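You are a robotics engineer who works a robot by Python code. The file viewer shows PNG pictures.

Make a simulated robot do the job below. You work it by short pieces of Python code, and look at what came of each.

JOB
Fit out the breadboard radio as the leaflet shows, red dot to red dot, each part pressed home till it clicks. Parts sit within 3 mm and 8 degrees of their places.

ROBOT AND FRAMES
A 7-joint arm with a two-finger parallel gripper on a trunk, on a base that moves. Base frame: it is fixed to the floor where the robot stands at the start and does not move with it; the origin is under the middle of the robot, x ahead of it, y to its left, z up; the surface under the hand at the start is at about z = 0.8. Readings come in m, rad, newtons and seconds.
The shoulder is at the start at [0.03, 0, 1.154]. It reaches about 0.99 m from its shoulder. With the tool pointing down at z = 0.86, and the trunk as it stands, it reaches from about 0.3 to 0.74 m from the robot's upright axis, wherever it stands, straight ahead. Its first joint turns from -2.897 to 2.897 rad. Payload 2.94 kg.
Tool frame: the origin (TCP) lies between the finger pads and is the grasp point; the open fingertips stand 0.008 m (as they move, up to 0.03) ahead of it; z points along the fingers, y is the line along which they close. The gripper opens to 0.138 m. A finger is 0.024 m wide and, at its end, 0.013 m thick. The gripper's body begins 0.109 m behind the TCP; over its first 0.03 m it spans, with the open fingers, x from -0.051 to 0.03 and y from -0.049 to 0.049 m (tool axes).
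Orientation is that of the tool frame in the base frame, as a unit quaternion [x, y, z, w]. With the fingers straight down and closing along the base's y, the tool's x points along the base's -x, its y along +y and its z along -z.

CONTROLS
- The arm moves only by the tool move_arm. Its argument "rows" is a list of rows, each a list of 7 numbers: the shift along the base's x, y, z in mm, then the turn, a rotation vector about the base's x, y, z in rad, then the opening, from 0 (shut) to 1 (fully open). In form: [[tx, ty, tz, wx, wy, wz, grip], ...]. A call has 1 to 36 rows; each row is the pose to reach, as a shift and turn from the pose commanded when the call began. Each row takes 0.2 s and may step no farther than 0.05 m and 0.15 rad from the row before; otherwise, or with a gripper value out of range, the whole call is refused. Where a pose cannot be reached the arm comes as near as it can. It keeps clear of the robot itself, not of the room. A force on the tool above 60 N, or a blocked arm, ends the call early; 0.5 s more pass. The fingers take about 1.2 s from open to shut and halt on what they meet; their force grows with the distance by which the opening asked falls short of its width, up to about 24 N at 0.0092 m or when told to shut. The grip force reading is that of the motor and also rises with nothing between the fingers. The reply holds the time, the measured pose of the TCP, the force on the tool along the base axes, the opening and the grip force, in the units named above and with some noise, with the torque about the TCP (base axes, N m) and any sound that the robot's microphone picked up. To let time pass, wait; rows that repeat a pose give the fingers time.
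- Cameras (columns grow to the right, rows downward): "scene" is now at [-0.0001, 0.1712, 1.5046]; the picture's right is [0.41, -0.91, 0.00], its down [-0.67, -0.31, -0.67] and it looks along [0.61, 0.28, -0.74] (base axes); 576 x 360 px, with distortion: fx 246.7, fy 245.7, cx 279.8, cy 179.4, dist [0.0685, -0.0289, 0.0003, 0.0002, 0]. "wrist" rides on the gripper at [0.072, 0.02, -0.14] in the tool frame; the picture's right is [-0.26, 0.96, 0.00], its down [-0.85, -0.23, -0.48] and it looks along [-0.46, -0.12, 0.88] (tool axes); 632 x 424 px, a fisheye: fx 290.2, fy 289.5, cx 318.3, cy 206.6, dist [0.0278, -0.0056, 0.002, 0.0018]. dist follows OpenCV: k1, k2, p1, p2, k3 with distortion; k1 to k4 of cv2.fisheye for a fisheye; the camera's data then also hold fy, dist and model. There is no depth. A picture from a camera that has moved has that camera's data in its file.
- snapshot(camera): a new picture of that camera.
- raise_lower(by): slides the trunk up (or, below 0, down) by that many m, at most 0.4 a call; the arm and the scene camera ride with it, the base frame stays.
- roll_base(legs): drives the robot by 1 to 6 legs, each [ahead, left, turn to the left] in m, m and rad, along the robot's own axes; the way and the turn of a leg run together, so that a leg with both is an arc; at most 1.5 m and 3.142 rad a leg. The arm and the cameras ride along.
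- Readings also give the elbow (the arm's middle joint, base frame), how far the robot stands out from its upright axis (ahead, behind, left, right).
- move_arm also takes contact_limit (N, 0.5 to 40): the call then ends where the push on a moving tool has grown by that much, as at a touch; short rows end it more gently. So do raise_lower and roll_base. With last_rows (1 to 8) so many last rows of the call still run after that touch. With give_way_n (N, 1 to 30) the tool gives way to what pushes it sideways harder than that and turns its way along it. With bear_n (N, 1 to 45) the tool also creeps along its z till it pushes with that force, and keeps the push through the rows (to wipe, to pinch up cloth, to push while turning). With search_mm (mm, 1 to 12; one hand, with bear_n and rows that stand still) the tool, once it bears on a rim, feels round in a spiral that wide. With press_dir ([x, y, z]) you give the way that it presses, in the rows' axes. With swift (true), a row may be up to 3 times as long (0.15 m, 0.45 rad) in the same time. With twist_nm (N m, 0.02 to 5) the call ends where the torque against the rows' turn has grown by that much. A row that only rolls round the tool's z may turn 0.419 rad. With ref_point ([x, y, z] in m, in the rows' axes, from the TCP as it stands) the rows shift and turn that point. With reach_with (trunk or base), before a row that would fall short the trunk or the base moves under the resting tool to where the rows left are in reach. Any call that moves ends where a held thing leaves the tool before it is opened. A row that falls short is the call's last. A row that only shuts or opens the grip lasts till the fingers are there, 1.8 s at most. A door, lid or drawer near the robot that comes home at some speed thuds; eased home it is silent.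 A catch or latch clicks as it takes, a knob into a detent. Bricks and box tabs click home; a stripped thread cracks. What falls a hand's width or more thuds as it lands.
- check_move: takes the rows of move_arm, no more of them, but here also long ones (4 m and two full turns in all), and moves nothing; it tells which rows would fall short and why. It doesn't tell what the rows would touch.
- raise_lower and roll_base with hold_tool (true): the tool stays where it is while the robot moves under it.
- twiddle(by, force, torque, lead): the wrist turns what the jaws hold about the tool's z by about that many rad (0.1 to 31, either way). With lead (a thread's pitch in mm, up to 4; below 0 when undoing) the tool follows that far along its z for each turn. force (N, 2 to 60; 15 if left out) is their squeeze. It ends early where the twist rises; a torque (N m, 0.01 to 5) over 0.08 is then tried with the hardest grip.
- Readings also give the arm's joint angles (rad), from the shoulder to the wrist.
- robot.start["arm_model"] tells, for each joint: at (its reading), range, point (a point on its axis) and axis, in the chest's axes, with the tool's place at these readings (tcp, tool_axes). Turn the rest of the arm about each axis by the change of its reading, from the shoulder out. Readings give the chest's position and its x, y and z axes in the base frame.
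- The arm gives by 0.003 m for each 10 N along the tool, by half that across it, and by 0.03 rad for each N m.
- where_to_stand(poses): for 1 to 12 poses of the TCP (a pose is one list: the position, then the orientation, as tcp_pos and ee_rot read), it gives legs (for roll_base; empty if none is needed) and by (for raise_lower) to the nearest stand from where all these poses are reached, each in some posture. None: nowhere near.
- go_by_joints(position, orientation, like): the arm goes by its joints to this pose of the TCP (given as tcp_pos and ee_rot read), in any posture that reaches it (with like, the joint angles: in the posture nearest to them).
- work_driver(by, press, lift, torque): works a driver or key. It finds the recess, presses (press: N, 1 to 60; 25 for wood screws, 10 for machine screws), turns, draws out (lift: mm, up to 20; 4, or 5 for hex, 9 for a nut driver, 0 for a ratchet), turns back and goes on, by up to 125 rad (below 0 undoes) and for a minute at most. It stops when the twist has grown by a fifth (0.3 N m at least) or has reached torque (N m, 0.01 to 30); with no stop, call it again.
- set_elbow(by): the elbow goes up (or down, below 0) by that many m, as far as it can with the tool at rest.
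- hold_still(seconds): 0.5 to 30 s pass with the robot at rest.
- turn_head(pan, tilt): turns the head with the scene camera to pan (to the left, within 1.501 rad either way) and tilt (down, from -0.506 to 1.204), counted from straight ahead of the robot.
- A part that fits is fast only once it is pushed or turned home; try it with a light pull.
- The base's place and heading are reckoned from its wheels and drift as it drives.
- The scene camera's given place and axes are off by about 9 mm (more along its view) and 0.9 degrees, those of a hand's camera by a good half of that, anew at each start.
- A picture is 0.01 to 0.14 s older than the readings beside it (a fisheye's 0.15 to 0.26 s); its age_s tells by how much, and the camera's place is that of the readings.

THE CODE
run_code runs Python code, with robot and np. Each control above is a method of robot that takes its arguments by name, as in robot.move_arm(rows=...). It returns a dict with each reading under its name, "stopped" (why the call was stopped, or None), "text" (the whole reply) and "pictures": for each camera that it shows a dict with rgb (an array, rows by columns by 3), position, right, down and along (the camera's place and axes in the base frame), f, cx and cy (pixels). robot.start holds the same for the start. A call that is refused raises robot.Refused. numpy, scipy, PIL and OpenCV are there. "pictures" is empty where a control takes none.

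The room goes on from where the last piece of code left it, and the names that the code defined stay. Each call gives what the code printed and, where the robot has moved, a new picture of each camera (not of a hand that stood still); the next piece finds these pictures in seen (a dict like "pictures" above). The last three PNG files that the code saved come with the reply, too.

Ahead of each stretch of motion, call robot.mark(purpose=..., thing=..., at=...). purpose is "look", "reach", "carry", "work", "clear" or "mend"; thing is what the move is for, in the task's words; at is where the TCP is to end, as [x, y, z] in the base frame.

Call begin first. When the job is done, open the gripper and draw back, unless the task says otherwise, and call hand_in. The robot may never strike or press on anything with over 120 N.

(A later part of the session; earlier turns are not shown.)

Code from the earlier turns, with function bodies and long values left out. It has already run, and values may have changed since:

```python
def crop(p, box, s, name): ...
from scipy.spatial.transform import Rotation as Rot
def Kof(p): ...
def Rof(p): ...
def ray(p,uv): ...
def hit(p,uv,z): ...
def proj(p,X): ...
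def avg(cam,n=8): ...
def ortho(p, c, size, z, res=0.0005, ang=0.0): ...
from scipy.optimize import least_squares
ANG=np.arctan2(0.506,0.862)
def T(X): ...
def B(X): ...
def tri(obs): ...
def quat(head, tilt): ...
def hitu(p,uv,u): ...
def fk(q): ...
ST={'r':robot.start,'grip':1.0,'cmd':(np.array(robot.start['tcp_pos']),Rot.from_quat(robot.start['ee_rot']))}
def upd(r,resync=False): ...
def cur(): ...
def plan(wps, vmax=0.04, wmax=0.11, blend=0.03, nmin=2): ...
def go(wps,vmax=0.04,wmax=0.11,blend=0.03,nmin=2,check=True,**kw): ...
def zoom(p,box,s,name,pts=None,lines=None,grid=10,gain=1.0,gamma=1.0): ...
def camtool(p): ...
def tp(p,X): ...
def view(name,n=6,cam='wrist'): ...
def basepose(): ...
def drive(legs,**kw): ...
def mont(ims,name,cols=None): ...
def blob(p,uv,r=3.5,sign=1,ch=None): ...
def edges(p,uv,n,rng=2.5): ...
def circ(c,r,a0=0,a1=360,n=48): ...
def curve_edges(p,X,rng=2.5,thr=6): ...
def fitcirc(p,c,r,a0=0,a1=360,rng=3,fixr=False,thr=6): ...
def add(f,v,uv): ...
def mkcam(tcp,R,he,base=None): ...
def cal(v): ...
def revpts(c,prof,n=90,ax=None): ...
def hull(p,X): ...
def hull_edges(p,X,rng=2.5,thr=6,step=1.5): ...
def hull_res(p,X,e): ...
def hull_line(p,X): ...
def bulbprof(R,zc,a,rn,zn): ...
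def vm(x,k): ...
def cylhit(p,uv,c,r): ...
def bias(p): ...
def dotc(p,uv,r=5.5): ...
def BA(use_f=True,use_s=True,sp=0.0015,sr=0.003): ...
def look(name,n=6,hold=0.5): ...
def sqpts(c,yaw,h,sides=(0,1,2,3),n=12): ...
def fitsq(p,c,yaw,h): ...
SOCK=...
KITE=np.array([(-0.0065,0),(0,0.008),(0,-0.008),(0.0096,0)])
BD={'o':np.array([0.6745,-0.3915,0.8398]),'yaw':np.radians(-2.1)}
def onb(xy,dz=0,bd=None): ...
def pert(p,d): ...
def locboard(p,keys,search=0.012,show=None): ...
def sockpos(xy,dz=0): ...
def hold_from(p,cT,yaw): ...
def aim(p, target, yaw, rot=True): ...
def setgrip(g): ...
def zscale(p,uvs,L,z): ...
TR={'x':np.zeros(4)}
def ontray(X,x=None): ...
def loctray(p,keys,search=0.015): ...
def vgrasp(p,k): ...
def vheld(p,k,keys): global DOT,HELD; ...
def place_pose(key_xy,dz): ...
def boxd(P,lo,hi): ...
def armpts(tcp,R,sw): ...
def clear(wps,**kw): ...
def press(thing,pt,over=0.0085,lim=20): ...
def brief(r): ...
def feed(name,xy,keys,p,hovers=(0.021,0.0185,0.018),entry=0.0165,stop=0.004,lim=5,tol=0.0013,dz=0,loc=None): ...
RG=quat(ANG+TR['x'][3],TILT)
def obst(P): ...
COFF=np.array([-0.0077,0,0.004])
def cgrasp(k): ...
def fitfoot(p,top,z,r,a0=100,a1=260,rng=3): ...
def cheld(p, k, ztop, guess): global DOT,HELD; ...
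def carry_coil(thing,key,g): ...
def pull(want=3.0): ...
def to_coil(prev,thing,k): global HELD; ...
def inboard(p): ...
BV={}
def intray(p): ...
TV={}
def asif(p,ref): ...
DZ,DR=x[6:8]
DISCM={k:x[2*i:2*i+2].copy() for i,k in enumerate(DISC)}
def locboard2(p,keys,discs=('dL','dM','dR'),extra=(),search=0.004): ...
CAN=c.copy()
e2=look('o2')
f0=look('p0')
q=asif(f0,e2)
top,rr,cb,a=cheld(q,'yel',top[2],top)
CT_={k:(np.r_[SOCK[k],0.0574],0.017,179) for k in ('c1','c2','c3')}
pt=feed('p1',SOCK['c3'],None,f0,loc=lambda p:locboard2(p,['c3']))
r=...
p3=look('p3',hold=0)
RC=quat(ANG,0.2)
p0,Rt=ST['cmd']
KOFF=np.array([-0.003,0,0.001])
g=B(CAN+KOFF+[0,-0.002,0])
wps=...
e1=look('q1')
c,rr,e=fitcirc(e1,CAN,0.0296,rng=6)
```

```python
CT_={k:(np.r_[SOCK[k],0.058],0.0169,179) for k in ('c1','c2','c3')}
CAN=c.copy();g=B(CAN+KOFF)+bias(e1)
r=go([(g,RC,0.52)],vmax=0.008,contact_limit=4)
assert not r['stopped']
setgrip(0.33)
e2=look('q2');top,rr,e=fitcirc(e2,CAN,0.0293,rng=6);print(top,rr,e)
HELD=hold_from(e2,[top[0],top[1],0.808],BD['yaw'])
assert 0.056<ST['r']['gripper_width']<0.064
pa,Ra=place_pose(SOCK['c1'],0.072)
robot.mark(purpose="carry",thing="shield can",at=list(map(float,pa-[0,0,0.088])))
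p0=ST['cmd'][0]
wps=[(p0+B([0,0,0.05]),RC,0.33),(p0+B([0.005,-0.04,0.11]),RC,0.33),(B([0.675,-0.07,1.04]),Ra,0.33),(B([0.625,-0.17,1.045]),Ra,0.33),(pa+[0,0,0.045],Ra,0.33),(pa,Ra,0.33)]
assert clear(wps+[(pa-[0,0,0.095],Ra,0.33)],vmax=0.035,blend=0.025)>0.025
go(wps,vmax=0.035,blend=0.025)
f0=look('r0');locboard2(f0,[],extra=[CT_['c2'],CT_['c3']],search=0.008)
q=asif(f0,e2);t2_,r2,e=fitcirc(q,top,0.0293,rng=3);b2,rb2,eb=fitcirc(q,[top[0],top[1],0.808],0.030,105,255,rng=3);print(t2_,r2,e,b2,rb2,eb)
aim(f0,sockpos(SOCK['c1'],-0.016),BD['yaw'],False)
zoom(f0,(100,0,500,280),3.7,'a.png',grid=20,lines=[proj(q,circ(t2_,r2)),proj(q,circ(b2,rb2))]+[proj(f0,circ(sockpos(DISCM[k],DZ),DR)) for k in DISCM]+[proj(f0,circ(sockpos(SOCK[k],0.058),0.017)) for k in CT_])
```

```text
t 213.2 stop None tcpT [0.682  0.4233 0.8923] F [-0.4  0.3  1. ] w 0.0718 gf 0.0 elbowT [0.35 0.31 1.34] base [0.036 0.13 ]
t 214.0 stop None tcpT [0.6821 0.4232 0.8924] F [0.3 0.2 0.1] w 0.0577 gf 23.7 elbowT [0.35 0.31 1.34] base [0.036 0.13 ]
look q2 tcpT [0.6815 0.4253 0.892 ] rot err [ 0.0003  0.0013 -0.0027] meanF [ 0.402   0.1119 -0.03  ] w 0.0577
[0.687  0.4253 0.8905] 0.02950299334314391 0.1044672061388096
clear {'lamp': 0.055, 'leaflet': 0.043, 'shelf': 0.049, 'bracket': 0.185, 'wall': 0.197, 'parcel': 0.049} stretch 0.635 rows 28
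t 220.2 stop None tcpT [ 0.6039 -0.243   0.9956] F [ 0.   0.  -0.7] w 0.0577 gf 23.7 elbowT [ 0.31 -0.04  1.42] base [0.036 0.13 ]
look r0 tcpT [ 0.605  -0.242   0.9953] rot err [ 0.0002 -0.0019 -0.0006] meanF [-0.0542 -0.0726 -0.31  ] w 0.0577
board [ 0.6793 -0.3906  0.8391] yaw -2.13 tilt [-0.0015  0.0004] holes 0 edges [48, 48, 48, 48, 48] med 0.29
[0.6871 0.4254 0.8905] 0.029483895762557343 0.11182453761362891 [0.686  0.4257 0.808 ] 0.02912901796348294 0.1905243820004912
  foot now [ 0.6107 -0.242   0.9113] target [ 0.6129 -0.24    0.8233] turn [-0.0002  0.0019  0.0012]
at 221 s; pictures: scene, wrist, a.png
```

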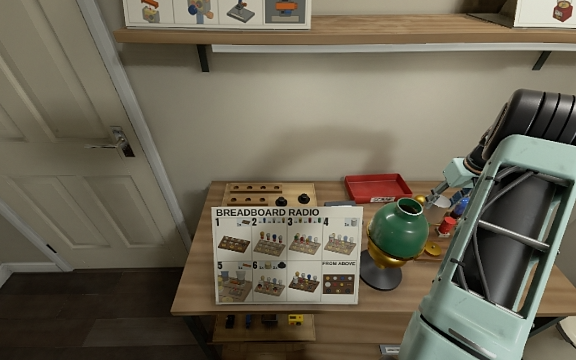

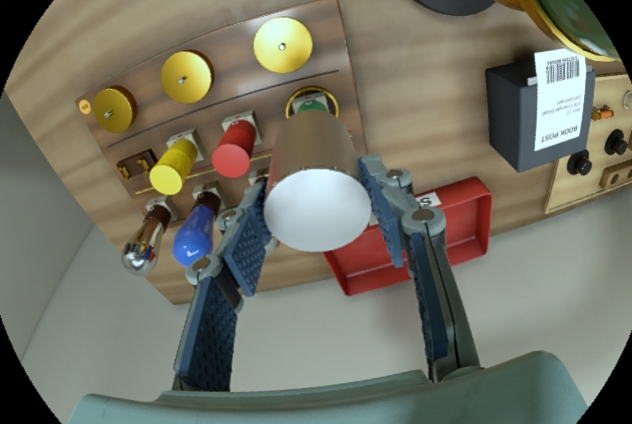

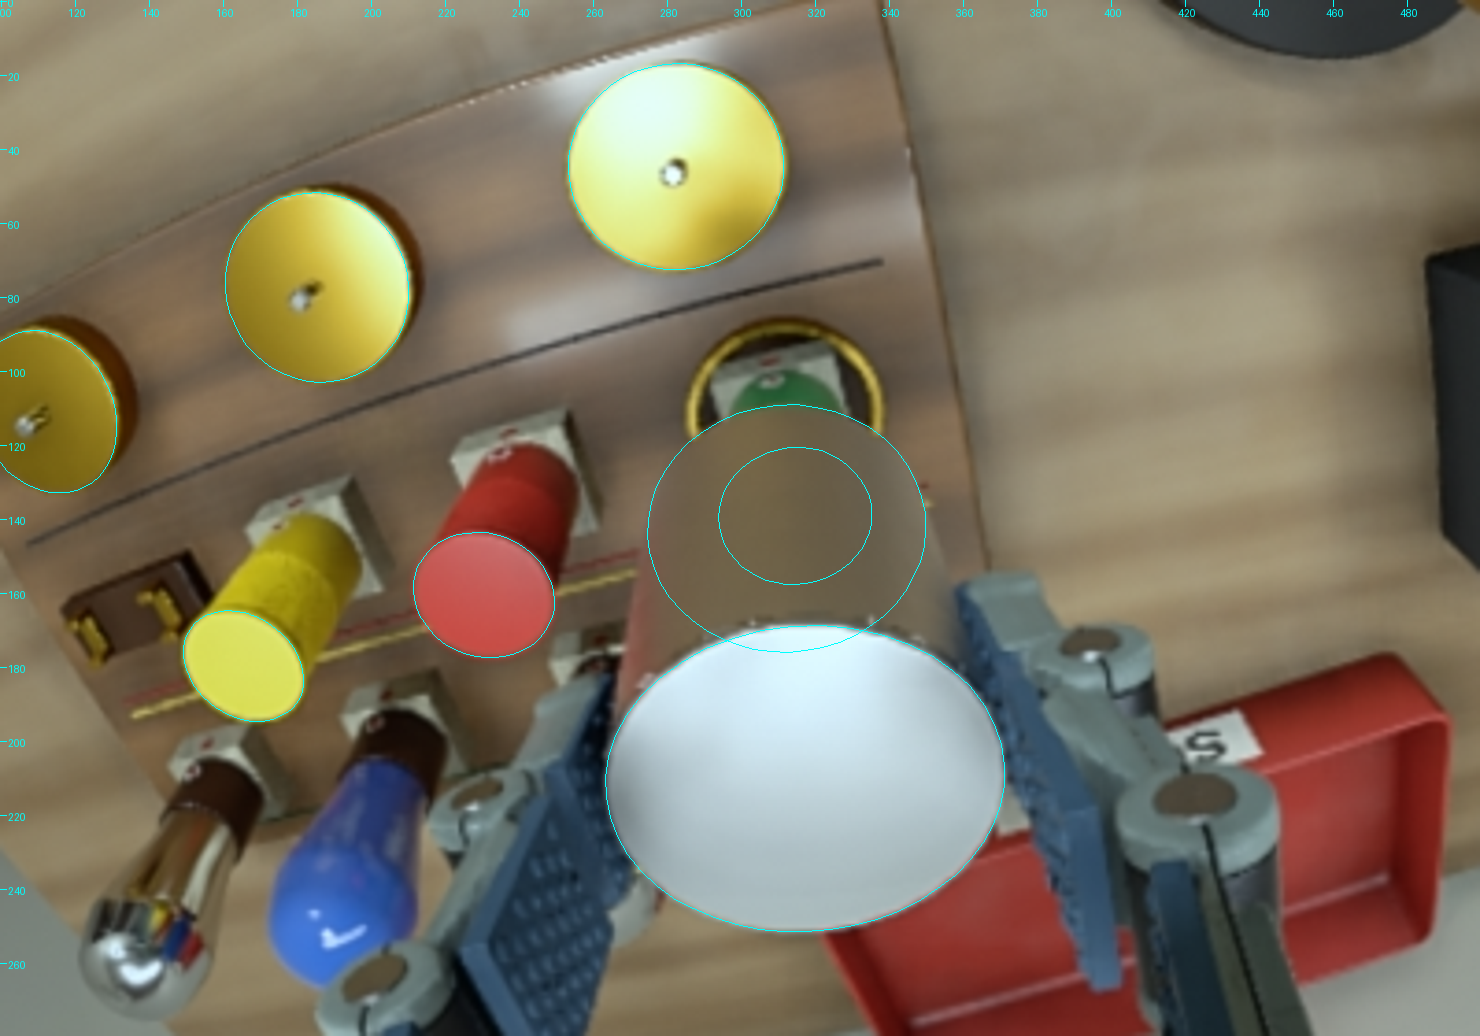

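```python
BV['r0']=inboard(f0)
HELD=hold_from(e2,[0.6864,0.4256,0.807],BD['yaw'])
pt,Rt=aim(f0,sockpos(SOCK['c1'],-0.016),BD['yaw'],False)
go([(pt+[0,0,0.076],Rt,0.33),(pt+[0,0,0.019],Rt,0.33)],vmax=0.012,blend=0.005)
f1=look('r1');loc=lambda p:locboard2(p,[],extra=[CT_['c3']]);loc(f1)
pt,Rt=aim(f1,sockpos(SOCK['c1'],-0.016),BD['yaw'],False);err=T(pt-ST['cmd'][0]);print(err)
if np.linalg.norm(err[:2])<0.0011:
    r=go([(pt+[0,0,0.012],Rt,0.33),(pt+[0,0,0.004],Rt,0.33)],vmax=0.0025,blend=0.001,contact_limit=5)
    if r['stopped']: pt=None
else: pt=feed('r2',SOCK['c1'],None,f1,hovers=(0.014,0.013),entry=0.011,dz=-0.016,loc=loc)
if pt is not None:
    r=press('shield can',pt)
    if r.get('heard'): pull()
```

```text
foot now [ 0.61   -0.2417  0.9103] target [ 0.6129 -0.24    0.8233] turn [-0.0002  0.0019  0.0006]
t 222.6 stop None tcpT [ 0.6101 -0.2422  0.927 ] F [-0.1 -0.3 -0.2] w 0.0577 gf 24.1 elbowT [ 0.33 -0.05  1.39] base [0.036 0.13 ]
look r1 tcpT [ 0.6085 -0.2401  0.9283] rot err [-0.0007  0.0002  0.0011] meanF [ 0.3933  0.117  -0.52  ] w 0.0577
board [ 0.6786 -0.3898  0.8399] yaw -2.07 tilt [-0.0004 -0.0001] holes 0 edges [48, 48, 48, 48] med 0.28
  foot now [ 0.6133 -0.2399  0.8433] target [ 0.612  -0.2393  0.824 ] turn [ 0.0007 -0.0002  0.    ]
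[-0.0013  0.0007 -0.0193]
  foot now [ 0.6133 -0.2399  0.8433] target [ 0.612  -0.2393  0.824 ] turn [ 0.0007 -0.0002  0.    ]
t 224.0 stop None tcpT [ 0.6081 -0.2412  0.9233] F [-0.4 -0.5 -0.5] w 0.0577 gf 24.0 elbowT [ 0.33 -0.06  1.38] base [0.036 0.13 ]
look r2_0 tcpT [ 0.6078 -0.2376  0.9228] rot err [-0.0002  0.0013 -0.0005] meanF [ 0.0439  0.2525 -0.07  ] w 0.0577
board [ 0.6791 -0.3892  0.8389] yaw -2.21 tilt [-0.0012 -0.0016] holes 0 edges [48, 48, 48, 48] med 0.34
  foot now [ 0.6125 -0.2374  0.8378] target [ 0.6128 -0.2385  0.8231] turn [ 0.0002 -0.0013 -0.0009]
err [ 0.0003 -0.0012 -0.0146]
t 226.5 stop stopped in row 7: the force on the tool changed by as much as was asked; the commanded pose now lies on the row's line, as far along as the tool got tcpT [ 0.6064 -0.2425  0.9167] F [ 1.  -0.5  0.1] w 0.0577 gf 24.5 elbowT [ 0.33 -0.06  1.38] base [0.036 0.13 ]
   !! ["stopped in row 7: the force on the tool changed by as much as was asked; the commanded pose now lies on the row's line, as far along as the tool got"]
at 226 s; pictures: scene, wrist
```

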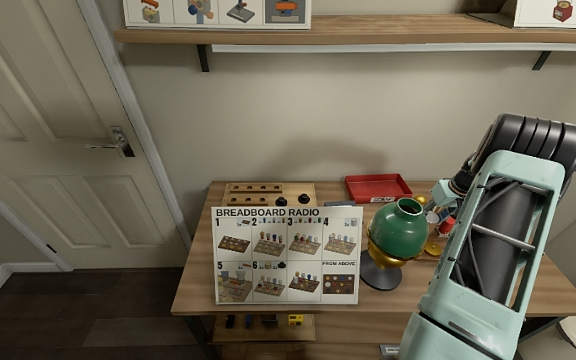

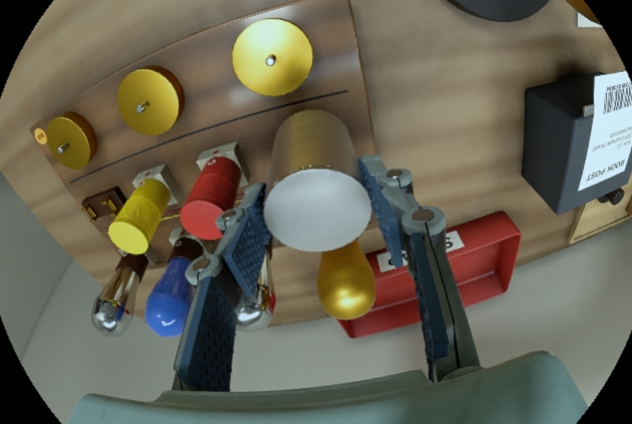

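```python
f2=look('r3');loc(f2)
def canfoot(p):
    q=asif(p,e2);t2_,r2,e=fitcirc(q,top,0.0293,rng=3);b2,rb2,eb=fitcirc(q,[0.686,0.4257,0.808],0.02913,105,255,rng=4,fixr=True);print('top',t2_,round(r2,5),'foot',b2,round(eb,2));return q,b2
q,b2=canfoot(f2);canfoot(cal('r2_0'))
pt,Rt=aim(f2,sockpos(SOCK['c1'],-0.016),BD['yaw'],False)
ims=[]
for v in ('r1','r2_0','r3'):
    p=cal(v);loc(p);ims.append(zoom(p,(262,95,362,175),7,None,gamma=.8,lines=[proj(p,circ(sockpos(SOCK['c1'],-0.016),0.0267,100,260))]))
mont(ims,'a.png',2)
```

```text
look r3 tcpT [ 0.6066 -0.2392  0.9149] rot err [-0.0017 -0.0002 -0.0018] meanF [0.1247 0.0544 0.34  ] w 0.0577
board [ 0.6786 -0.3895  0.8386] yaw -2.18 tilt [-0.0003 -0.0007] holes 0 edges [48, 48, 48, 48] med 0.35
top [0.687  0.4254 0.8905] 0.02951 foot [0.6861 0.4255 0.808 ] 0.11
top [0.687  0.4254 0.8905] 0.0295 foot [0.686  0.4255 0.808 ] 0.1
  foot now [ 0.6116 -0.2391  0.8298] target [ 0.6122 -0.2389  0.8227] turn [0.002  0.0009 0.0001]
board [ 0.6786 -0.3898  0.8399] yaw -2.07 tilt [-0.0004 -0.0001] holes 0 edges [48, 48, 48, 48] med 0.28
board [ 0.6791 -0.3892  0.8389] yaw -2.21 tilt [-0.0012 -0.0016] holes 0 edges [48, 48, 48, 48] med 0.34
board [ 0.6786 -0.3895  0.8386] yaw -2.18 tilt [-0.0003 -0.0007] holes 0 edges [48, 48, 48, 48] med 0.35
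at 227 s; pictures: scene, wrist, a.png
```

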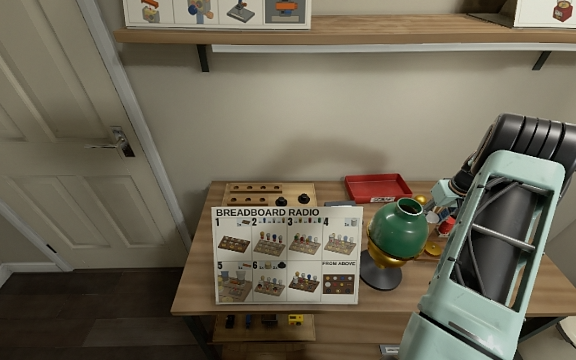

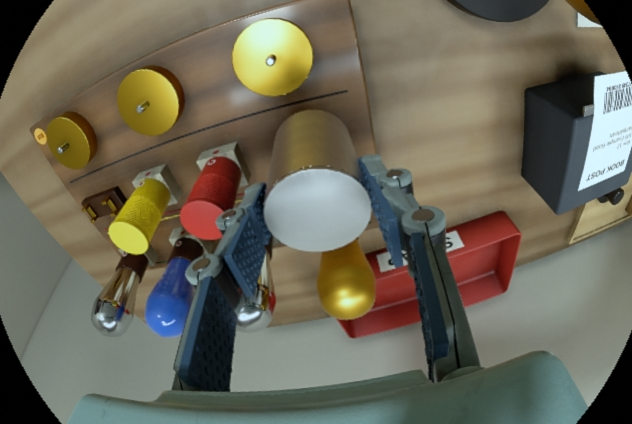

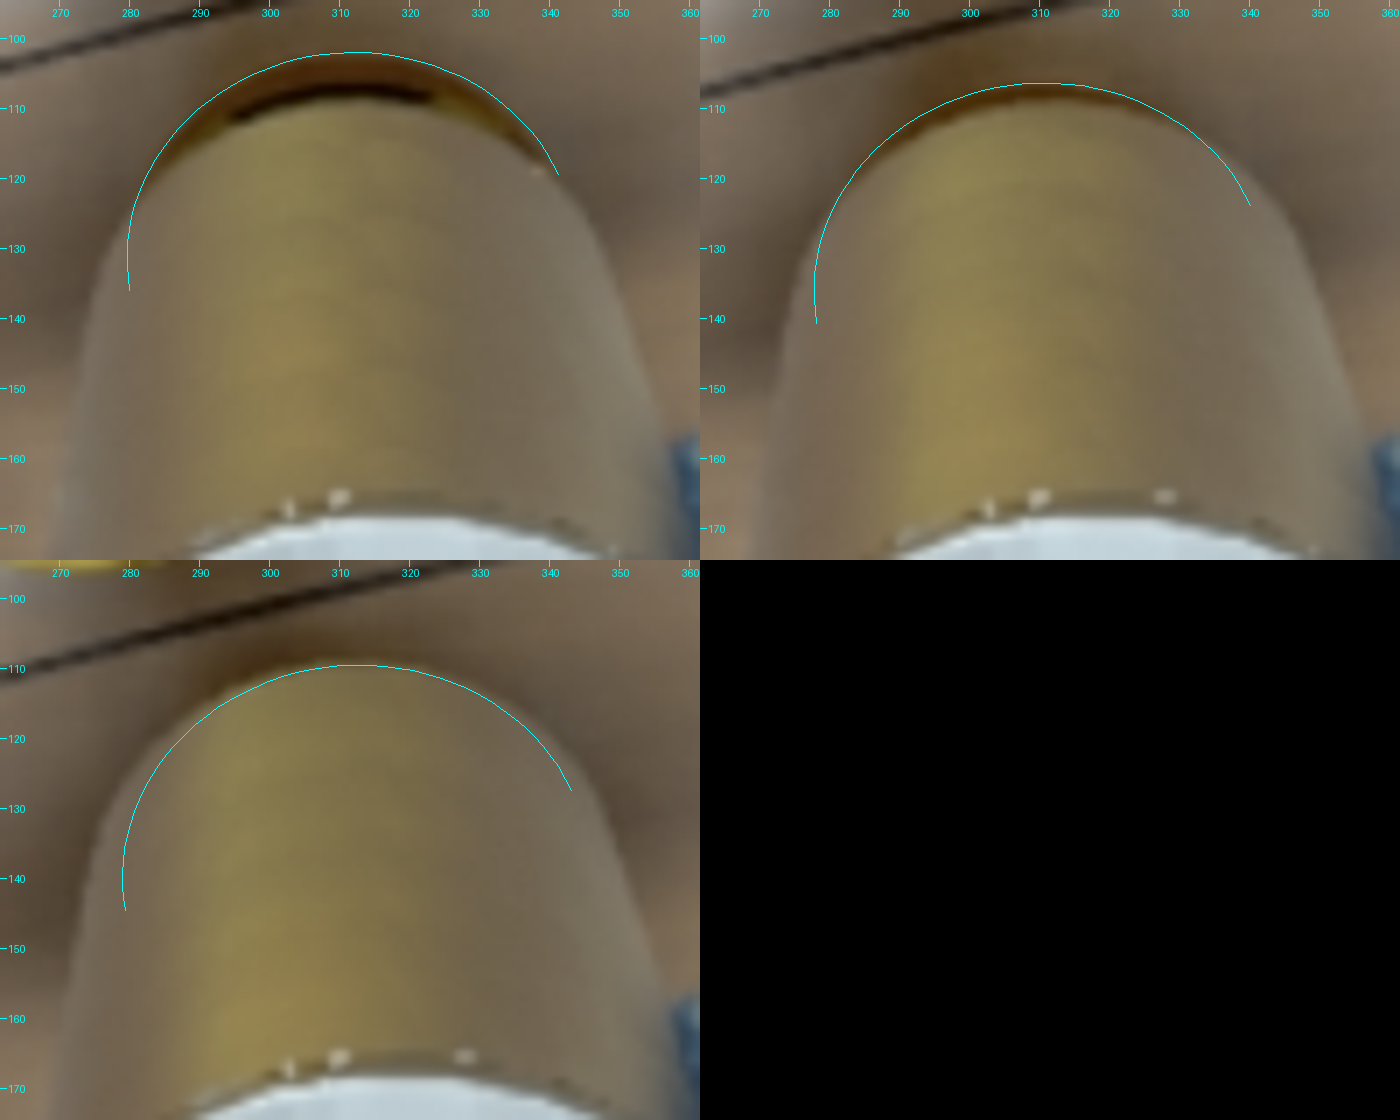

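```python
p0,Rt=ST['cmd']
r=go([(p0+B([0.0009,0.0002,-0.0005]),Rt,0.33),(p0+B([0.0011,0.0002,-0.004]),Rt,0.33)],vmax=0.001,blend=0.0003,contact_limit=6)
f2=look('r4');loc(f2);canfoot(f2)
pt,Rt=aim(f2,sockpos(SOCK['c1'],-0.016),BD['yaw'],False)
```

```text
t 228.6 stop stopped in row 6: the force on the tool changed by as much as was asked; the commanded pose now lies on the row's line, as far along as the tool got tcpT [ 0.609  -0.24    0.9153] F [0.5 0.1 0.7] w 0.0577 gf 23.8 elbowT [ 0.33 -0.06  1.38] base [0.036 0.13 ]
   !! ["stopped in row 6: the force on the tool changed by as much as was asked; the commanded pose now lies on the row's line, as far along as the tool got"]
look r4 tcpT [ 0.6084 -0.24    0.9147] rot err [-0.0006 -0.0025 -0.0011] meanF [0.2381 0.2081 0.03  ] w 0.0577
board [ 0.6789 -0.3906  0.8384] yaw -2.14 tilt [-0.0023  0.0005] holes 0 edges [48, 48, 48, 48] med 0.33
top [0.6871 0.4254 0.8905] 0.02945 foot [0.6857 0.4255 0.808 ] 0.12
  foot now [ 0.6133 -0.2398  0.8297] target [ 0.6125 -0.2399  0.8227] turn [0.0003 0.001  0.0005]
at 229 s; pictures: scene, wrist
```

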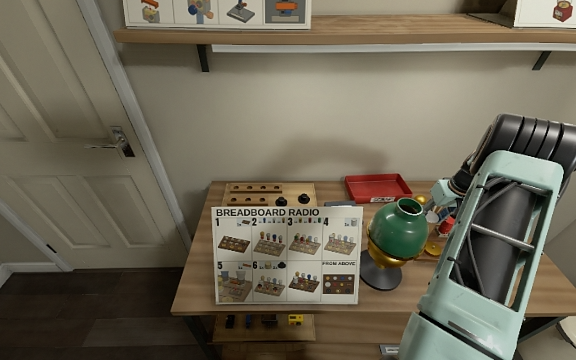

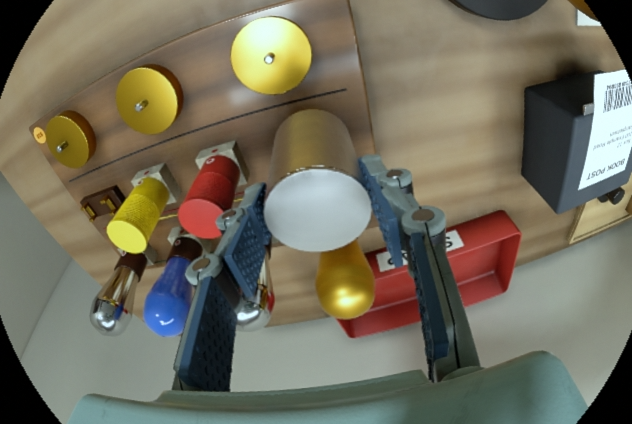

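```python
robot.mark(purpose="work",thing="shield can",at=list(map(float,pt)))
r=upd(robot.move_arm(rows=[[0,0,0,0,0,0,0.33]]*3,bear_n=15,search_mm=2,press_dir=[0,0,-1]),True);brief(r)
f2=look('r5');loc(f2);canfoot(f2)
pt,Rt=aim(f2,sockpos(SOCK['c1'],-0.016),BD['yaw'],False)
```

```text
t 231.6 stop stopped in row 3: it sank and bears again, or is held from two sides; the commanded pose is now the measured one tcpT [ 0.6073 -0.2415  0.9076] F [-1.3  0.1  6.7] w 0.0577 gf 24.2 elbowT [ 0.33 -0.06  1.37] base [0.036 0.13 ]
   !! ['the tool went since the first touch: [-0.0002, -0.001, -0.0088]', 'heard: snap', 'stopped in row 3: it sank and bears again, or is held from two sides; the commanded pose is now the measured one']
look r5 tcpT [ 0.6079 -0.2395  0.9064] rot err [ 0.0002 -0.0001 -0.0005] meanF [-2.9001  1.598   2.19  ] w 0.0577
board [ 0.679  -0.3897  0.8388] yaw -2.15 tilt [-0.0015 -0.0014] holes 0 edges [48, 48, 48, 48] med 0.33
top [0.6872 0.4254 0.8905] 0.02951 foot [0.6859 0.4255 0.808 ] 0.15
  foot now [ 0.6131 -0.2391  0.8214] target [ 0.6126 -0.2391  0.8231] turn [-0.0016  0.0031  0.0017]
at 232 s; pictures: scene, wrist
```

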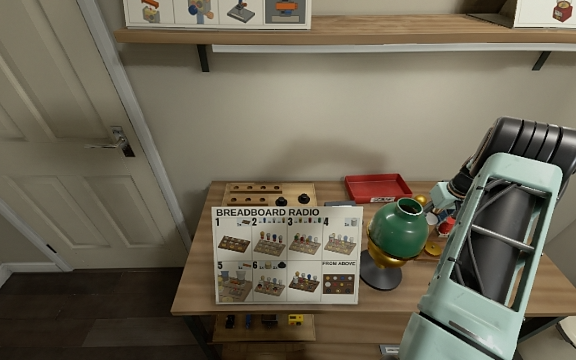

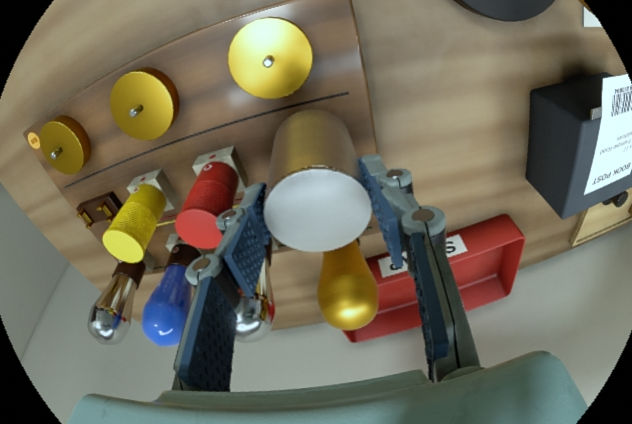

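```python
pull(3.5)
x0=np.array([0.0066,0.001,-0.0005,-0.006])
for v,keys,x_ in (('e0',['red','green','yel','k1','k2','dot1','dot2','dot3'],[0.0035,0.0014,0,0]),('g1',['red','green','yel','k1','dot2','dot3'],[0.0035,0.0014,0,0]),('e1',['red','green','yel','k1','k2','dot1','dot2','dot3'],[0.0035,0.0014,0,0])):
    TR['x']=np.array(x_,float);p=cal(v);loctray(p,keys,0.003);TV[v]=intray(p)
TR['x']=x0.copy()
def cart(x,n=40):
    a=np.linspace(0,2*np.pi,n,endpoint=False);P=np.concatenate([np.c_[x[5]*np.cos(a),0*a+s*x[4],x[5]*np.sin(a)] for s in (-1,1)])
    return B(Rot.from_euler('z',x[3]).apply(P)+x[:3])
X,e=tri([(TV['k1'],(120,123)),(TV['i0'],(250.5,32)),(TV['k2'],(89,138))]);print(T(X),e)
x=np.r_[T(X),0.012,0.0225,0.006]
vs=['k1','k2','i0','e1','g1']
for rg in (2.5,1.5,1.2):
    E=[(TV[v],hull_edges(TV[v],cart(x),rg,8,1.0)) for v in vs]
    s=least_squares(lambda x:np.concatenate([hull_res(p,cart(x),e) for p,e in E]),x,x_scale=.001,loss='cauchy',f_scale=.3);x=s.x
print('cartridge',x,np.median(abs(s.fun)));CART=x.copy()
def around(p,X,h,s,**kw):
    c=proj(p,B(X))[0];return zoom(p,(c[0]-h,c[1]-h,c[0]+h,c[1]+h),s,None,**kw)
mont([around(TV[v],x[:3],32,8,lines=[hull_line(TV[v],cart(x))],gamma=.7) for v in vs]+[around(cal('q2'),ontray(x[:3]),32,8,gamma=.7)],'a.png',3)
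mont([around(BV[v],[-0.072,-0.068,-0.008],50,5,gamma=.7) for v in ('h3','d1','p0','p3','l3','j3')],'b.png',3)
around(BV['p3'],[-0.072,-0.068,-0.008],45,12,gamma=.7).save('c.png')
```

```text
t 233.1 stop None tcpT [ 0.6073 -0.2415  0.9076] F [-2.3  1.6 -3.6] w 0.0577 gf 23.7 elbowT [ 0.33 -0.06  1.37] base [0.036 0.13 ]
rose 0.0
tray shift [0.0035 0.0014 0.0004 0.0005] n 8 res px [0.01 0.07 0.07 0.39 0.39 0.06 0.19 0.15]
tray shift [ 0.0035  0.0016 -0.0012 -0.0015] n 6 res px [0.03 0.07 0.08 0.56 0.07 0.26]
tray shift [0.0036 0.0006 0.0003 0.0001] n 8 res px [0.04 0.12 0.16 0.38 0.12 0.1  0.21 0.16]
[0.6932 0.195  0.8196] [array([ 0.2, -0.1]), array([-0.1, -0.1]), array([-0.1,  0.2])]
cartridge [0.692  0.196  0.8227 0.0212 0.0218 0.0057] 0.2595936840841464
at 233 s; pictures: scene, wrist, a.png, b.png, c.png
```

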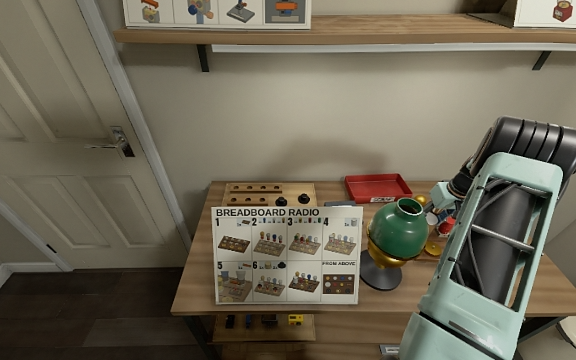

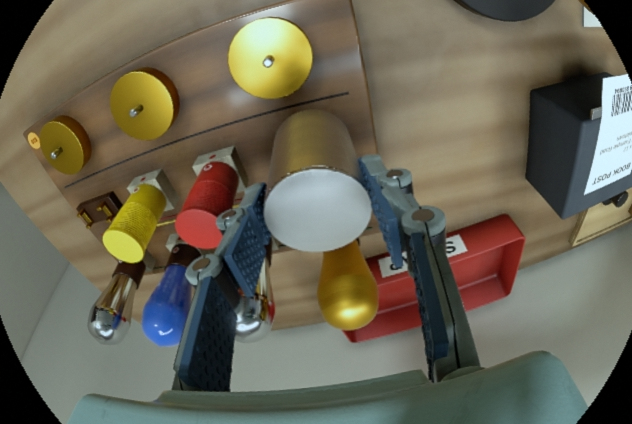

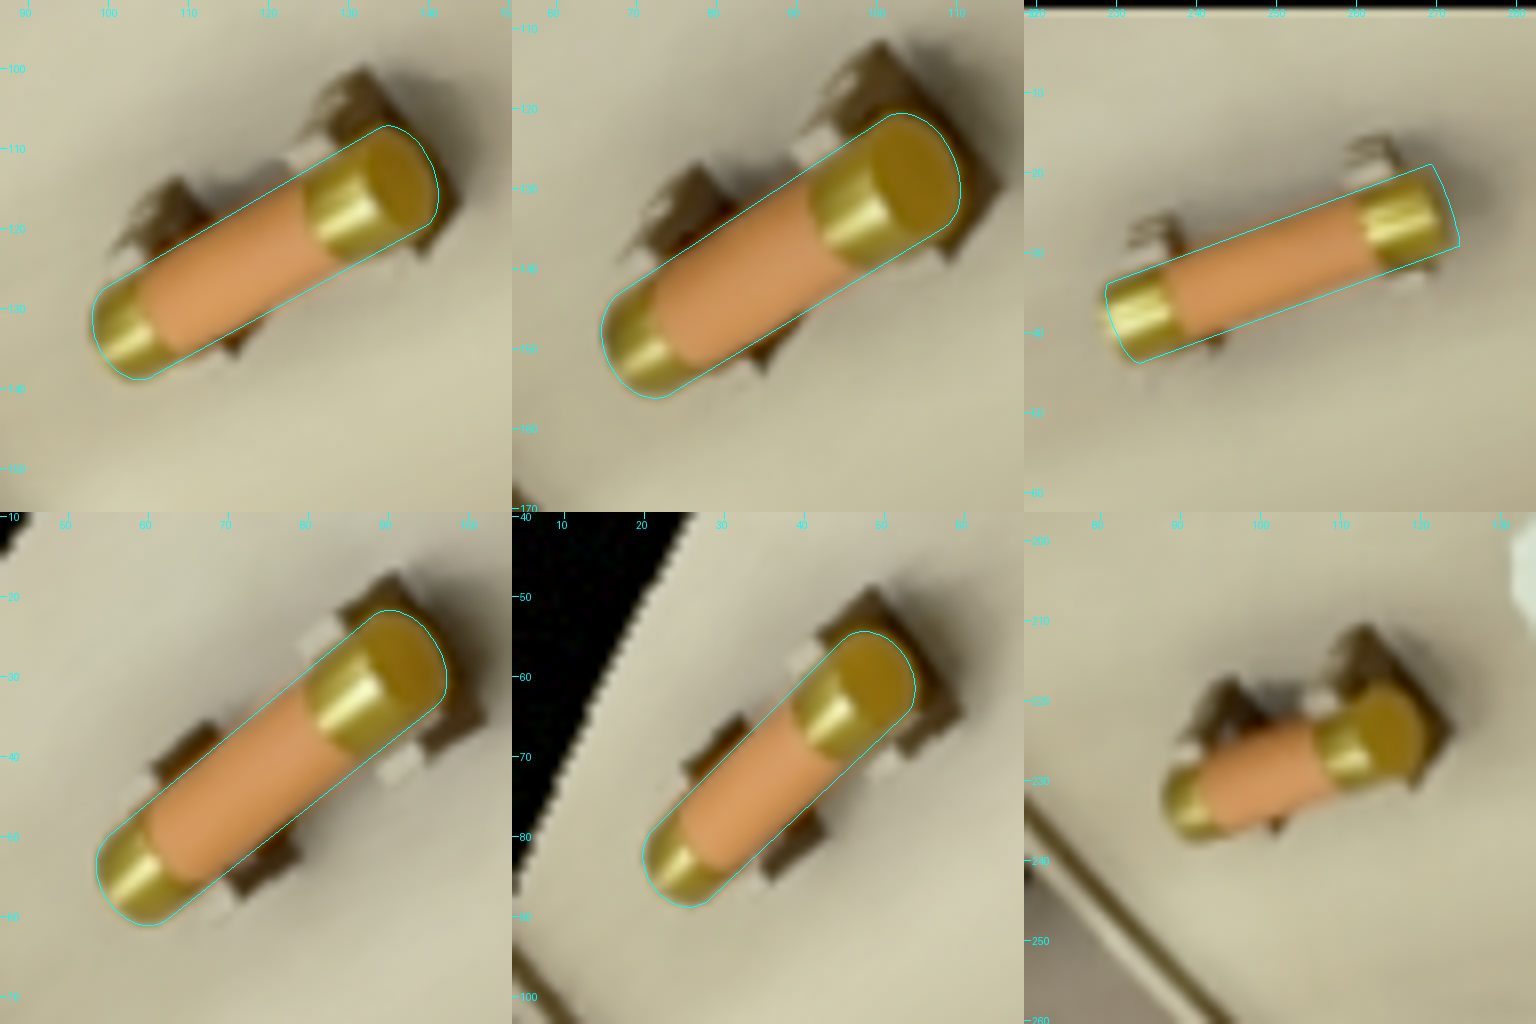

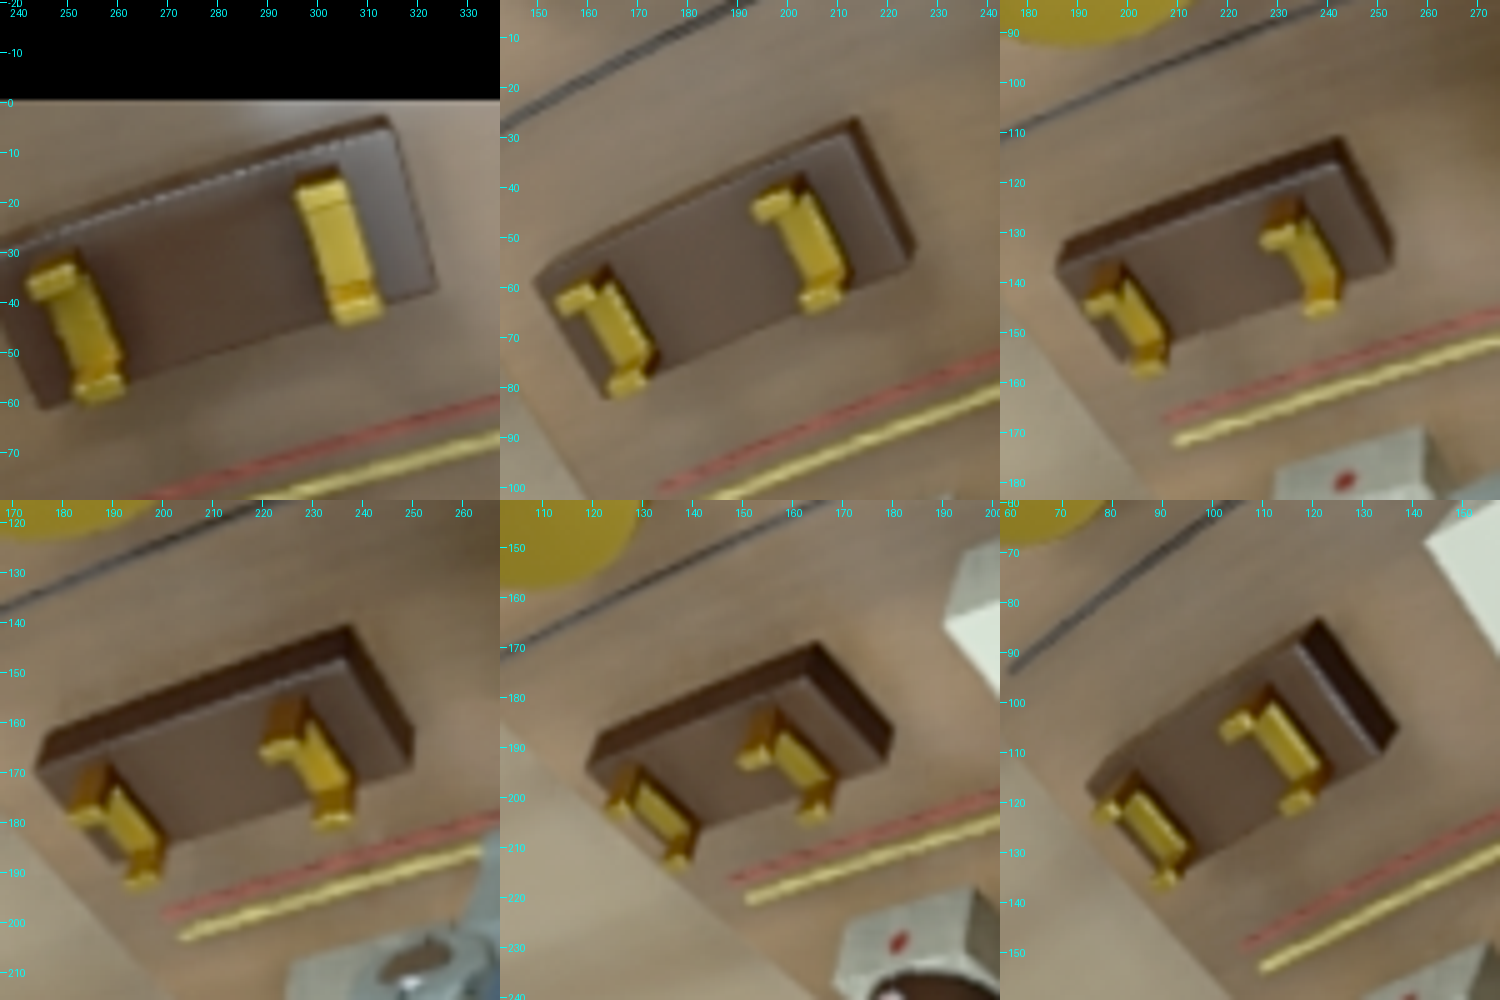

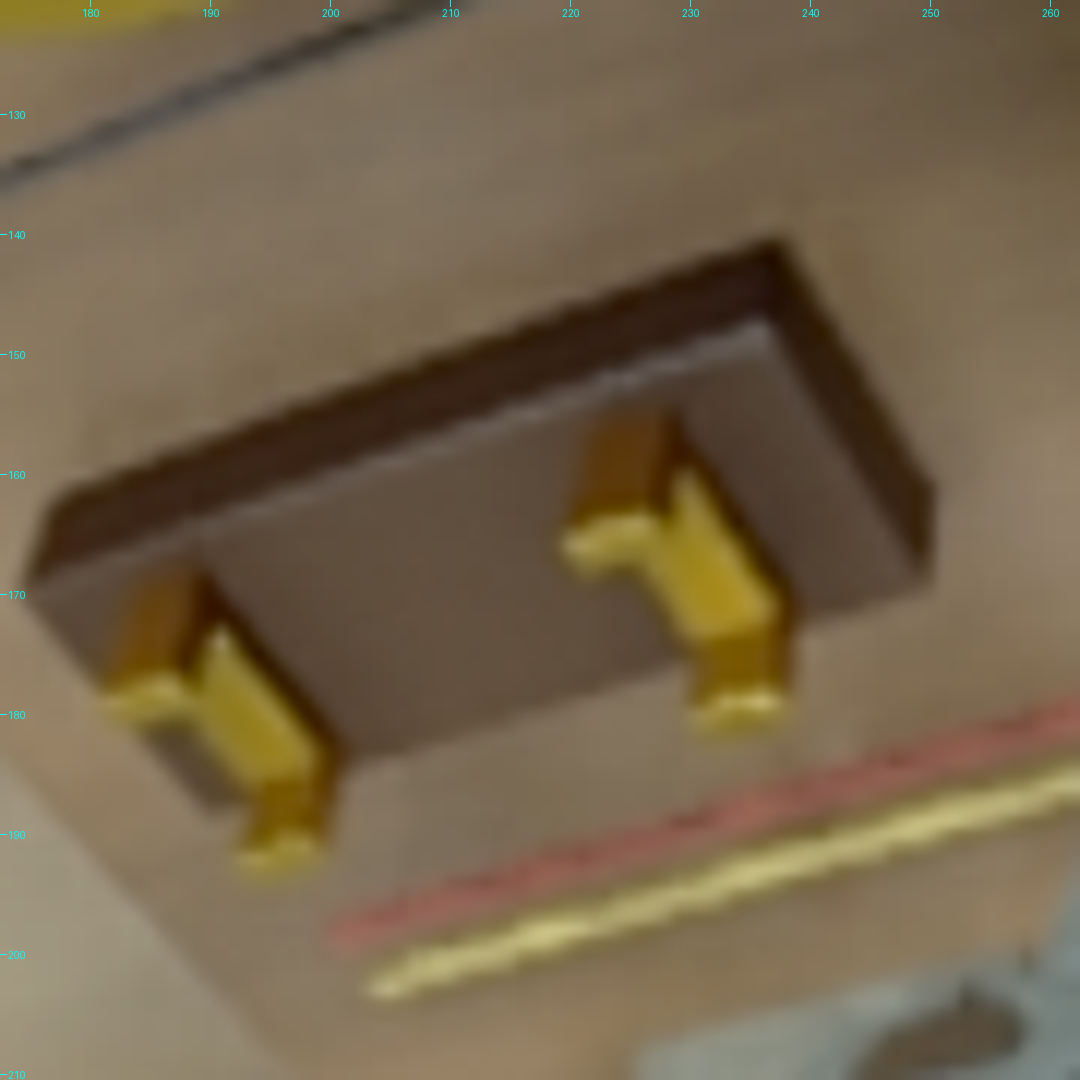

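```python
def boxpts(c,h,yaw=0): 
    P=np.array([[a,b,d] for a in (-1,1) for b in (-1,1) for d in (-1,1)])*np.array(h);return B(Rot.from_euler('z',yaw).apply(P)+np.array(c))
def boxlines(p,c,h,yaw=0):
    uv=proj(p,boxpts(c,h,yaw));return [uv[[1,3,7,5,1]],uv[[0,2,6,4,0]]]+[uv[[i,i+1]] for i in (0,2,4,6)]
pr={'Lf':{'h3':(300.7,18.6),'d1':(197,43),'p0':(230.3,130.7),'p3':(223.7,165.5),'l3':(152.3,191.5)},'Lb':{'h3':(307.8,41.6),'d1':(206.5,61.7),'p0':(238.3,144.8),'p3':(234,179.8),'l3':(164.2,203)},
'Rf':{'h3':(246.7,35.9),'d1':(157.5,61.7),'p0':(194.3,144.5),'p3':(184.7,178.5),'l3':(125.2,201)},'Rb':{'h3':(256.2,57.4),'d1':(167.5,78.8),'p0':(204,156.8),'p3':(195.7,191.8),'l3':(137.2,212.5)}}
for k,o in pr.items():
    X,e=tri([(BV[v],uv) for v,uv in o.items()]);print(k,T(X)*1000,np.abs(e).max())
x=np.array([-0.072,-0.068,-0.013,0.012,0.028,0.003])
vs=['h3','d1','p0','p3','l3','j3']
for rg in (3,2,1.2):
    E=[(BV[v],hull_edges(BV[v],boxpts(x[:3],x[3:]),rg,8,1.0)) for v in vs]
    s=least_squares(lambda x:np.concatenate([hull_res(p,boxpts(x[:3],x[3:]),e) for p,e in E]),x,x_scale=.001,loss='cauchy',f_scale=.3);x=s.x
print('plate',x*1000,np.median(abs(s.fun)));PLATE=x.copy()
X,e=tri([(BV['h3'],(303.7,26.5)),(BV['p3'],(231,167.3)),(BV['d1'],(204.3,51))]);print('floor',T(X)*1000,e)
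cr={'Lf':{'k1':(125,110.7),'k2':(92.3,125),'i0':(261.3,19.8),'e1':(81.5,26),'g1':(40,57.5)},'Lb':{'i0':(266,33.8),'e1':(91,41.3),'g1':(50,71)},'Rf':{'k1':(101.8,124.3),'k2':(69.8,140.7),'i0':(234.2,30),'e1':(58.3,45.8)},'Rb':{'e1':(68.7,58.8),'i0':(239.3,43.3)}}
for k,o in cr.items():
    X,e=tri([(TV[v],uv) for v,uv in o.items()]);print(k,(T(X)-CART[:3])*1000,np.abs(e).max())
X,e=tri([(TV[v],uv) for v,uv in {'k1':(131.7,99.3),'k2':(100.7,111.3),'e1':(90.5,16.7),'g1':(48.3,48.3),'i0':(264.2,15)}.items()]);print('cradle foot',T(X),(T(X)-CART[:3])*1000,e)
```

```text
Lf [-80.0009 -57.0782   3.2907] 0.4
Lb [-63.955  -57.2593   2.823 ] 0.5
Rf [-79.5819 -91.6322   2.1038] 0.8
Rb [-63.8646 -91.291    2.5909] 0.6
plate [-72.2937 -71.1597 -10.8128  11.984   25.2405   4.0487] 0.21998263421029662
floor [-71.5462 -56.8163  -3.0153] [array([0.8, 1.4]), array([-0.9, -0.1]), array([ 0.2, -1. ])]
Lf [-7.6136 13.9633 -0.3433] 0.5
Lb [ 8.057  13.4522 -1.3634] 0.3
Rf [ -6.9515 -15.3383   0.586 ] 0.9
Rb [  8.5423 -15.9381  -1.1922] 0.0
cradle foot [0.6824 0.213  0.81  ] [ -9.5733  16.9445 -12.7214] [array([ 0.3, -0. ]), array([-0.2, -0.1]), array([-0.1,  0.1]), array([-0. ,  0.4]), array([-0. , -0.3])]
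at 233 s; pictures: none, as the robot has not moved
```

```python
x=np.array([-0.072,-0.0743,-0.012,0.012,0.028,0.004])
for rg in (3,2,1.2):
    E=[(BV[v],hull_edges(BV[v],boxpts(x[:3],x[3:]),rg,8,1.0)) for v in vs]
    s=least_squares(lambda x:np.concatenate([hull_res(p,boxpts(x[:3],x[3:]),e) for p,e in E]),x,x_scale=.001,loss='cauchy',f_scale=.3);x=s.x
print('plate',x*1000,np.median(abs(s.fun)));PLATE=x.copy()
robot.mark(purpose="clear",thing="shield can",at=list(map(float,ST['cmd'][0]+B([0,0,0.08]))))
setgrip(0.49);HELD=None
p0,Rt=ST['cmd'];RK=quat(ANG+0.006,0.2)
g=B(ontray(CART[:3])+[0,-0.002,0])-RK.apply([0,0,0.0245])
wps=[(p0+B([-0.003,0,0.08]),Rt,0.49),(B([0.635,-0.17,1.01]),Rt,0.45),(B([0.71,-0.06,1.01]),RK,0.42),(g+B([0,-0.015,0.125]),RK,0.40),(g-RK.apply([0,0,0.03]),RK,0.40)]
assert clear(wps+[(g,RK,0.4)],vmax=0.035,blend=0.025)>0.025
robot.mark(purpose="reach",thing="orange cartridge",at=list(map(float,g)))
go(wps,vmax=0.035,blend=0.025)
e1=look('s1')
def fitcart(p,x,free=(0,1,3),rgs=(5,2.5,1.2),mask=None):
    x=x.copy();free=list(free)
    def mk(y): z=x.copy();z[free]=y;return z
    for rg in rgs:
        e=hull_edges(p,cart(x),rg,8,1.0)
        if mask: e=e[mask(e)]
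        s=least_squares(lambda y:hull_res(p,cart(mk(y)),e),x[free],x_scale=.001,loss='cauchy',f_scale=.3);x=mk(s.x)
    print('cart',x,round(float(np.median(abs(s.fun))),2));return x
x=np.r_[ontray(CART[:3]),0.01,0.022,0.006];x=fitcart(e1,x);x2=fitcart(e1,x,(0,1,3,4,5),(2,1.2))
around(e1,x[:3],70,8,lines=[hull_line(e1,cart(x2))],gamma=.7).save('a.png')
```

```text
plate [-72.2923 -73.9184 -10.9043  11.9376  27.9661   4.0613] 0.21826568836377191
t 233.8 stop None tcpT [ 0.609  -0.2433  0.9085] F [-1.1  0.3 -1.2] w 0.068 gf 0.1 elbowT [ 0.33 -0.06  1.38] base [0.036 0.13 ]
clear {'lamp': 0.049, 'leaflet': 0.052, 'shelf': 0.062, 'bracket': 0.321, 'wall': 0.175, 'parcel': 0.03} stretch 0.618 rows 21
t 238.3 stop None tcpT [0.6888 0.1942 0.8734] F [ 0.1 -0.9  0.4] w 0.0547 gf 0.0 elbowT [0.38 0.19 1.38] base [0.036 0.13 ]
look s1 tcpT [0.6901 0.1967 0.8737] rot err [-0.0019  0.0003 -0.002 ] meanF [ 0.4196 -0.2927 -0.04  ] w 0.0547
cart [0.6984 0.1957 0.8222 0.0207 0.022  0.006 ] 0.53
cart [0.6982 0.1956 0.8222 0.0139 0.022  0.0056] 0.22
at 239 s; pictures: scene, wrist, a.png
```

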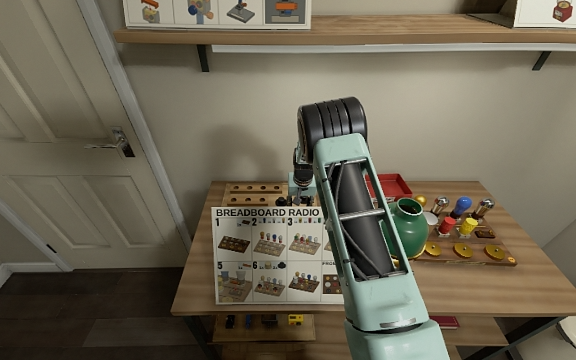

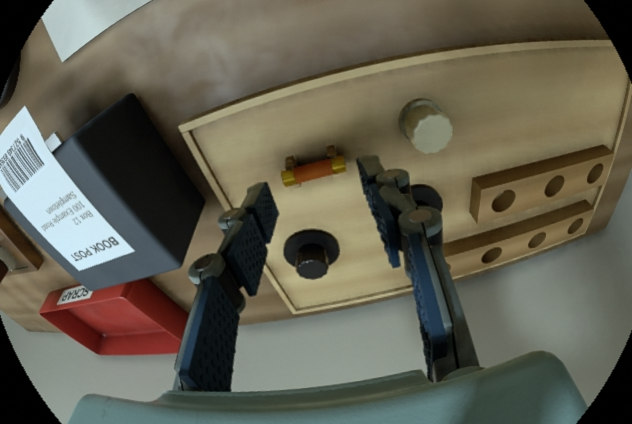

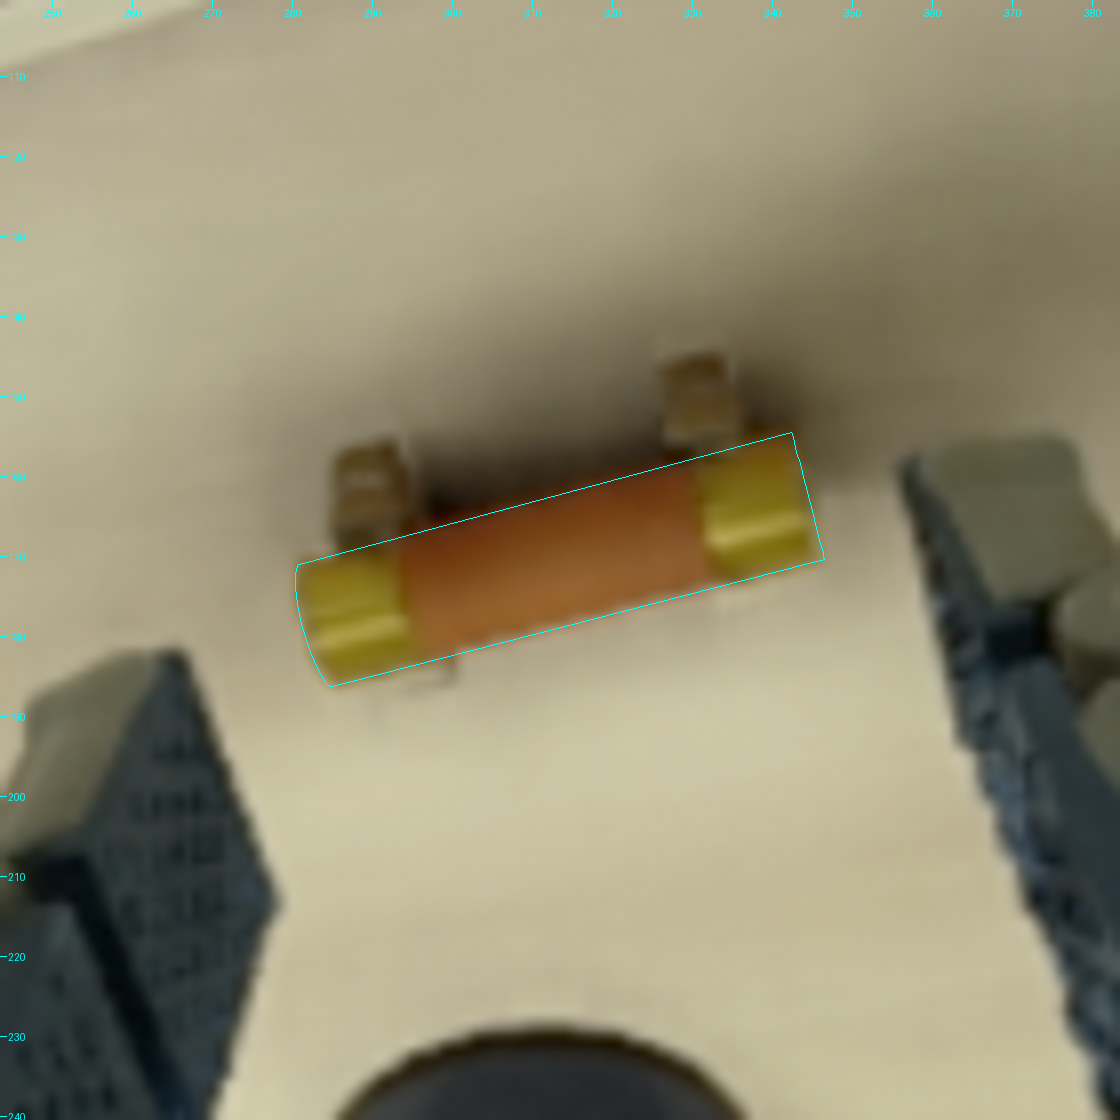

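```python
x=x2.copy();RK=quat(ANG+0.012,0.2)
g=B(x[:3])-RK.apply([0,0,0.0245])+bias(e1)
r=go([(g,RK,0.40)],vmax=0.008,contact_limit=4)
assert not r['stopped']
setgrip(0.2)
e2=look('s2')
x=fitcart(e2,x,(0,1,3));x2=fitcart(e2,x,(0,1,2,3),(2,1.2))
print(e2['R'].inv().apply(B(x[:3])-e2['tcp']),e2['R'].inv().apply(B(x2[:3])-e2['tcp']))
around(e2,x[:3],70,8,lines=[hull_line(e2,cart(x2))],gamma=.7).save('a.png')
```

```text
t 240.7 stop None tcpT [0.6908 0.1946 0.8477] F [ 0.7 -0.3  0.1] w 0.0547 gf 0.1 elbowT [0.39 0.19 1.36] base [0.036 0.13 ]
t 241.2 stop None tcpT [0.6907 0.1947 0.8477] F [0.1 0.3 0.1] w 0.0442 gf 24.0 elbowT [0.39 0.19 1.36] base [0.036 0.13 ]
look s2 tcpT [0.6913 0.1964 0.8458] rot err [-0.0017  0.0005  0.0018] meanF [-0.149  -0.0169  0.02  ] w 0.0442
cart [0.6969 0.1965 0.8222 0.0027 0.022  0.0056] 0.25
cart [0.6977 0.1964 0.821  0.0063 0.022  0.0056] 0.25
[-0.0008  0.0001  0.0243] [-0.0014  0.      0.0256]
at 242 s; pictures: scene, wrist, a.png
```

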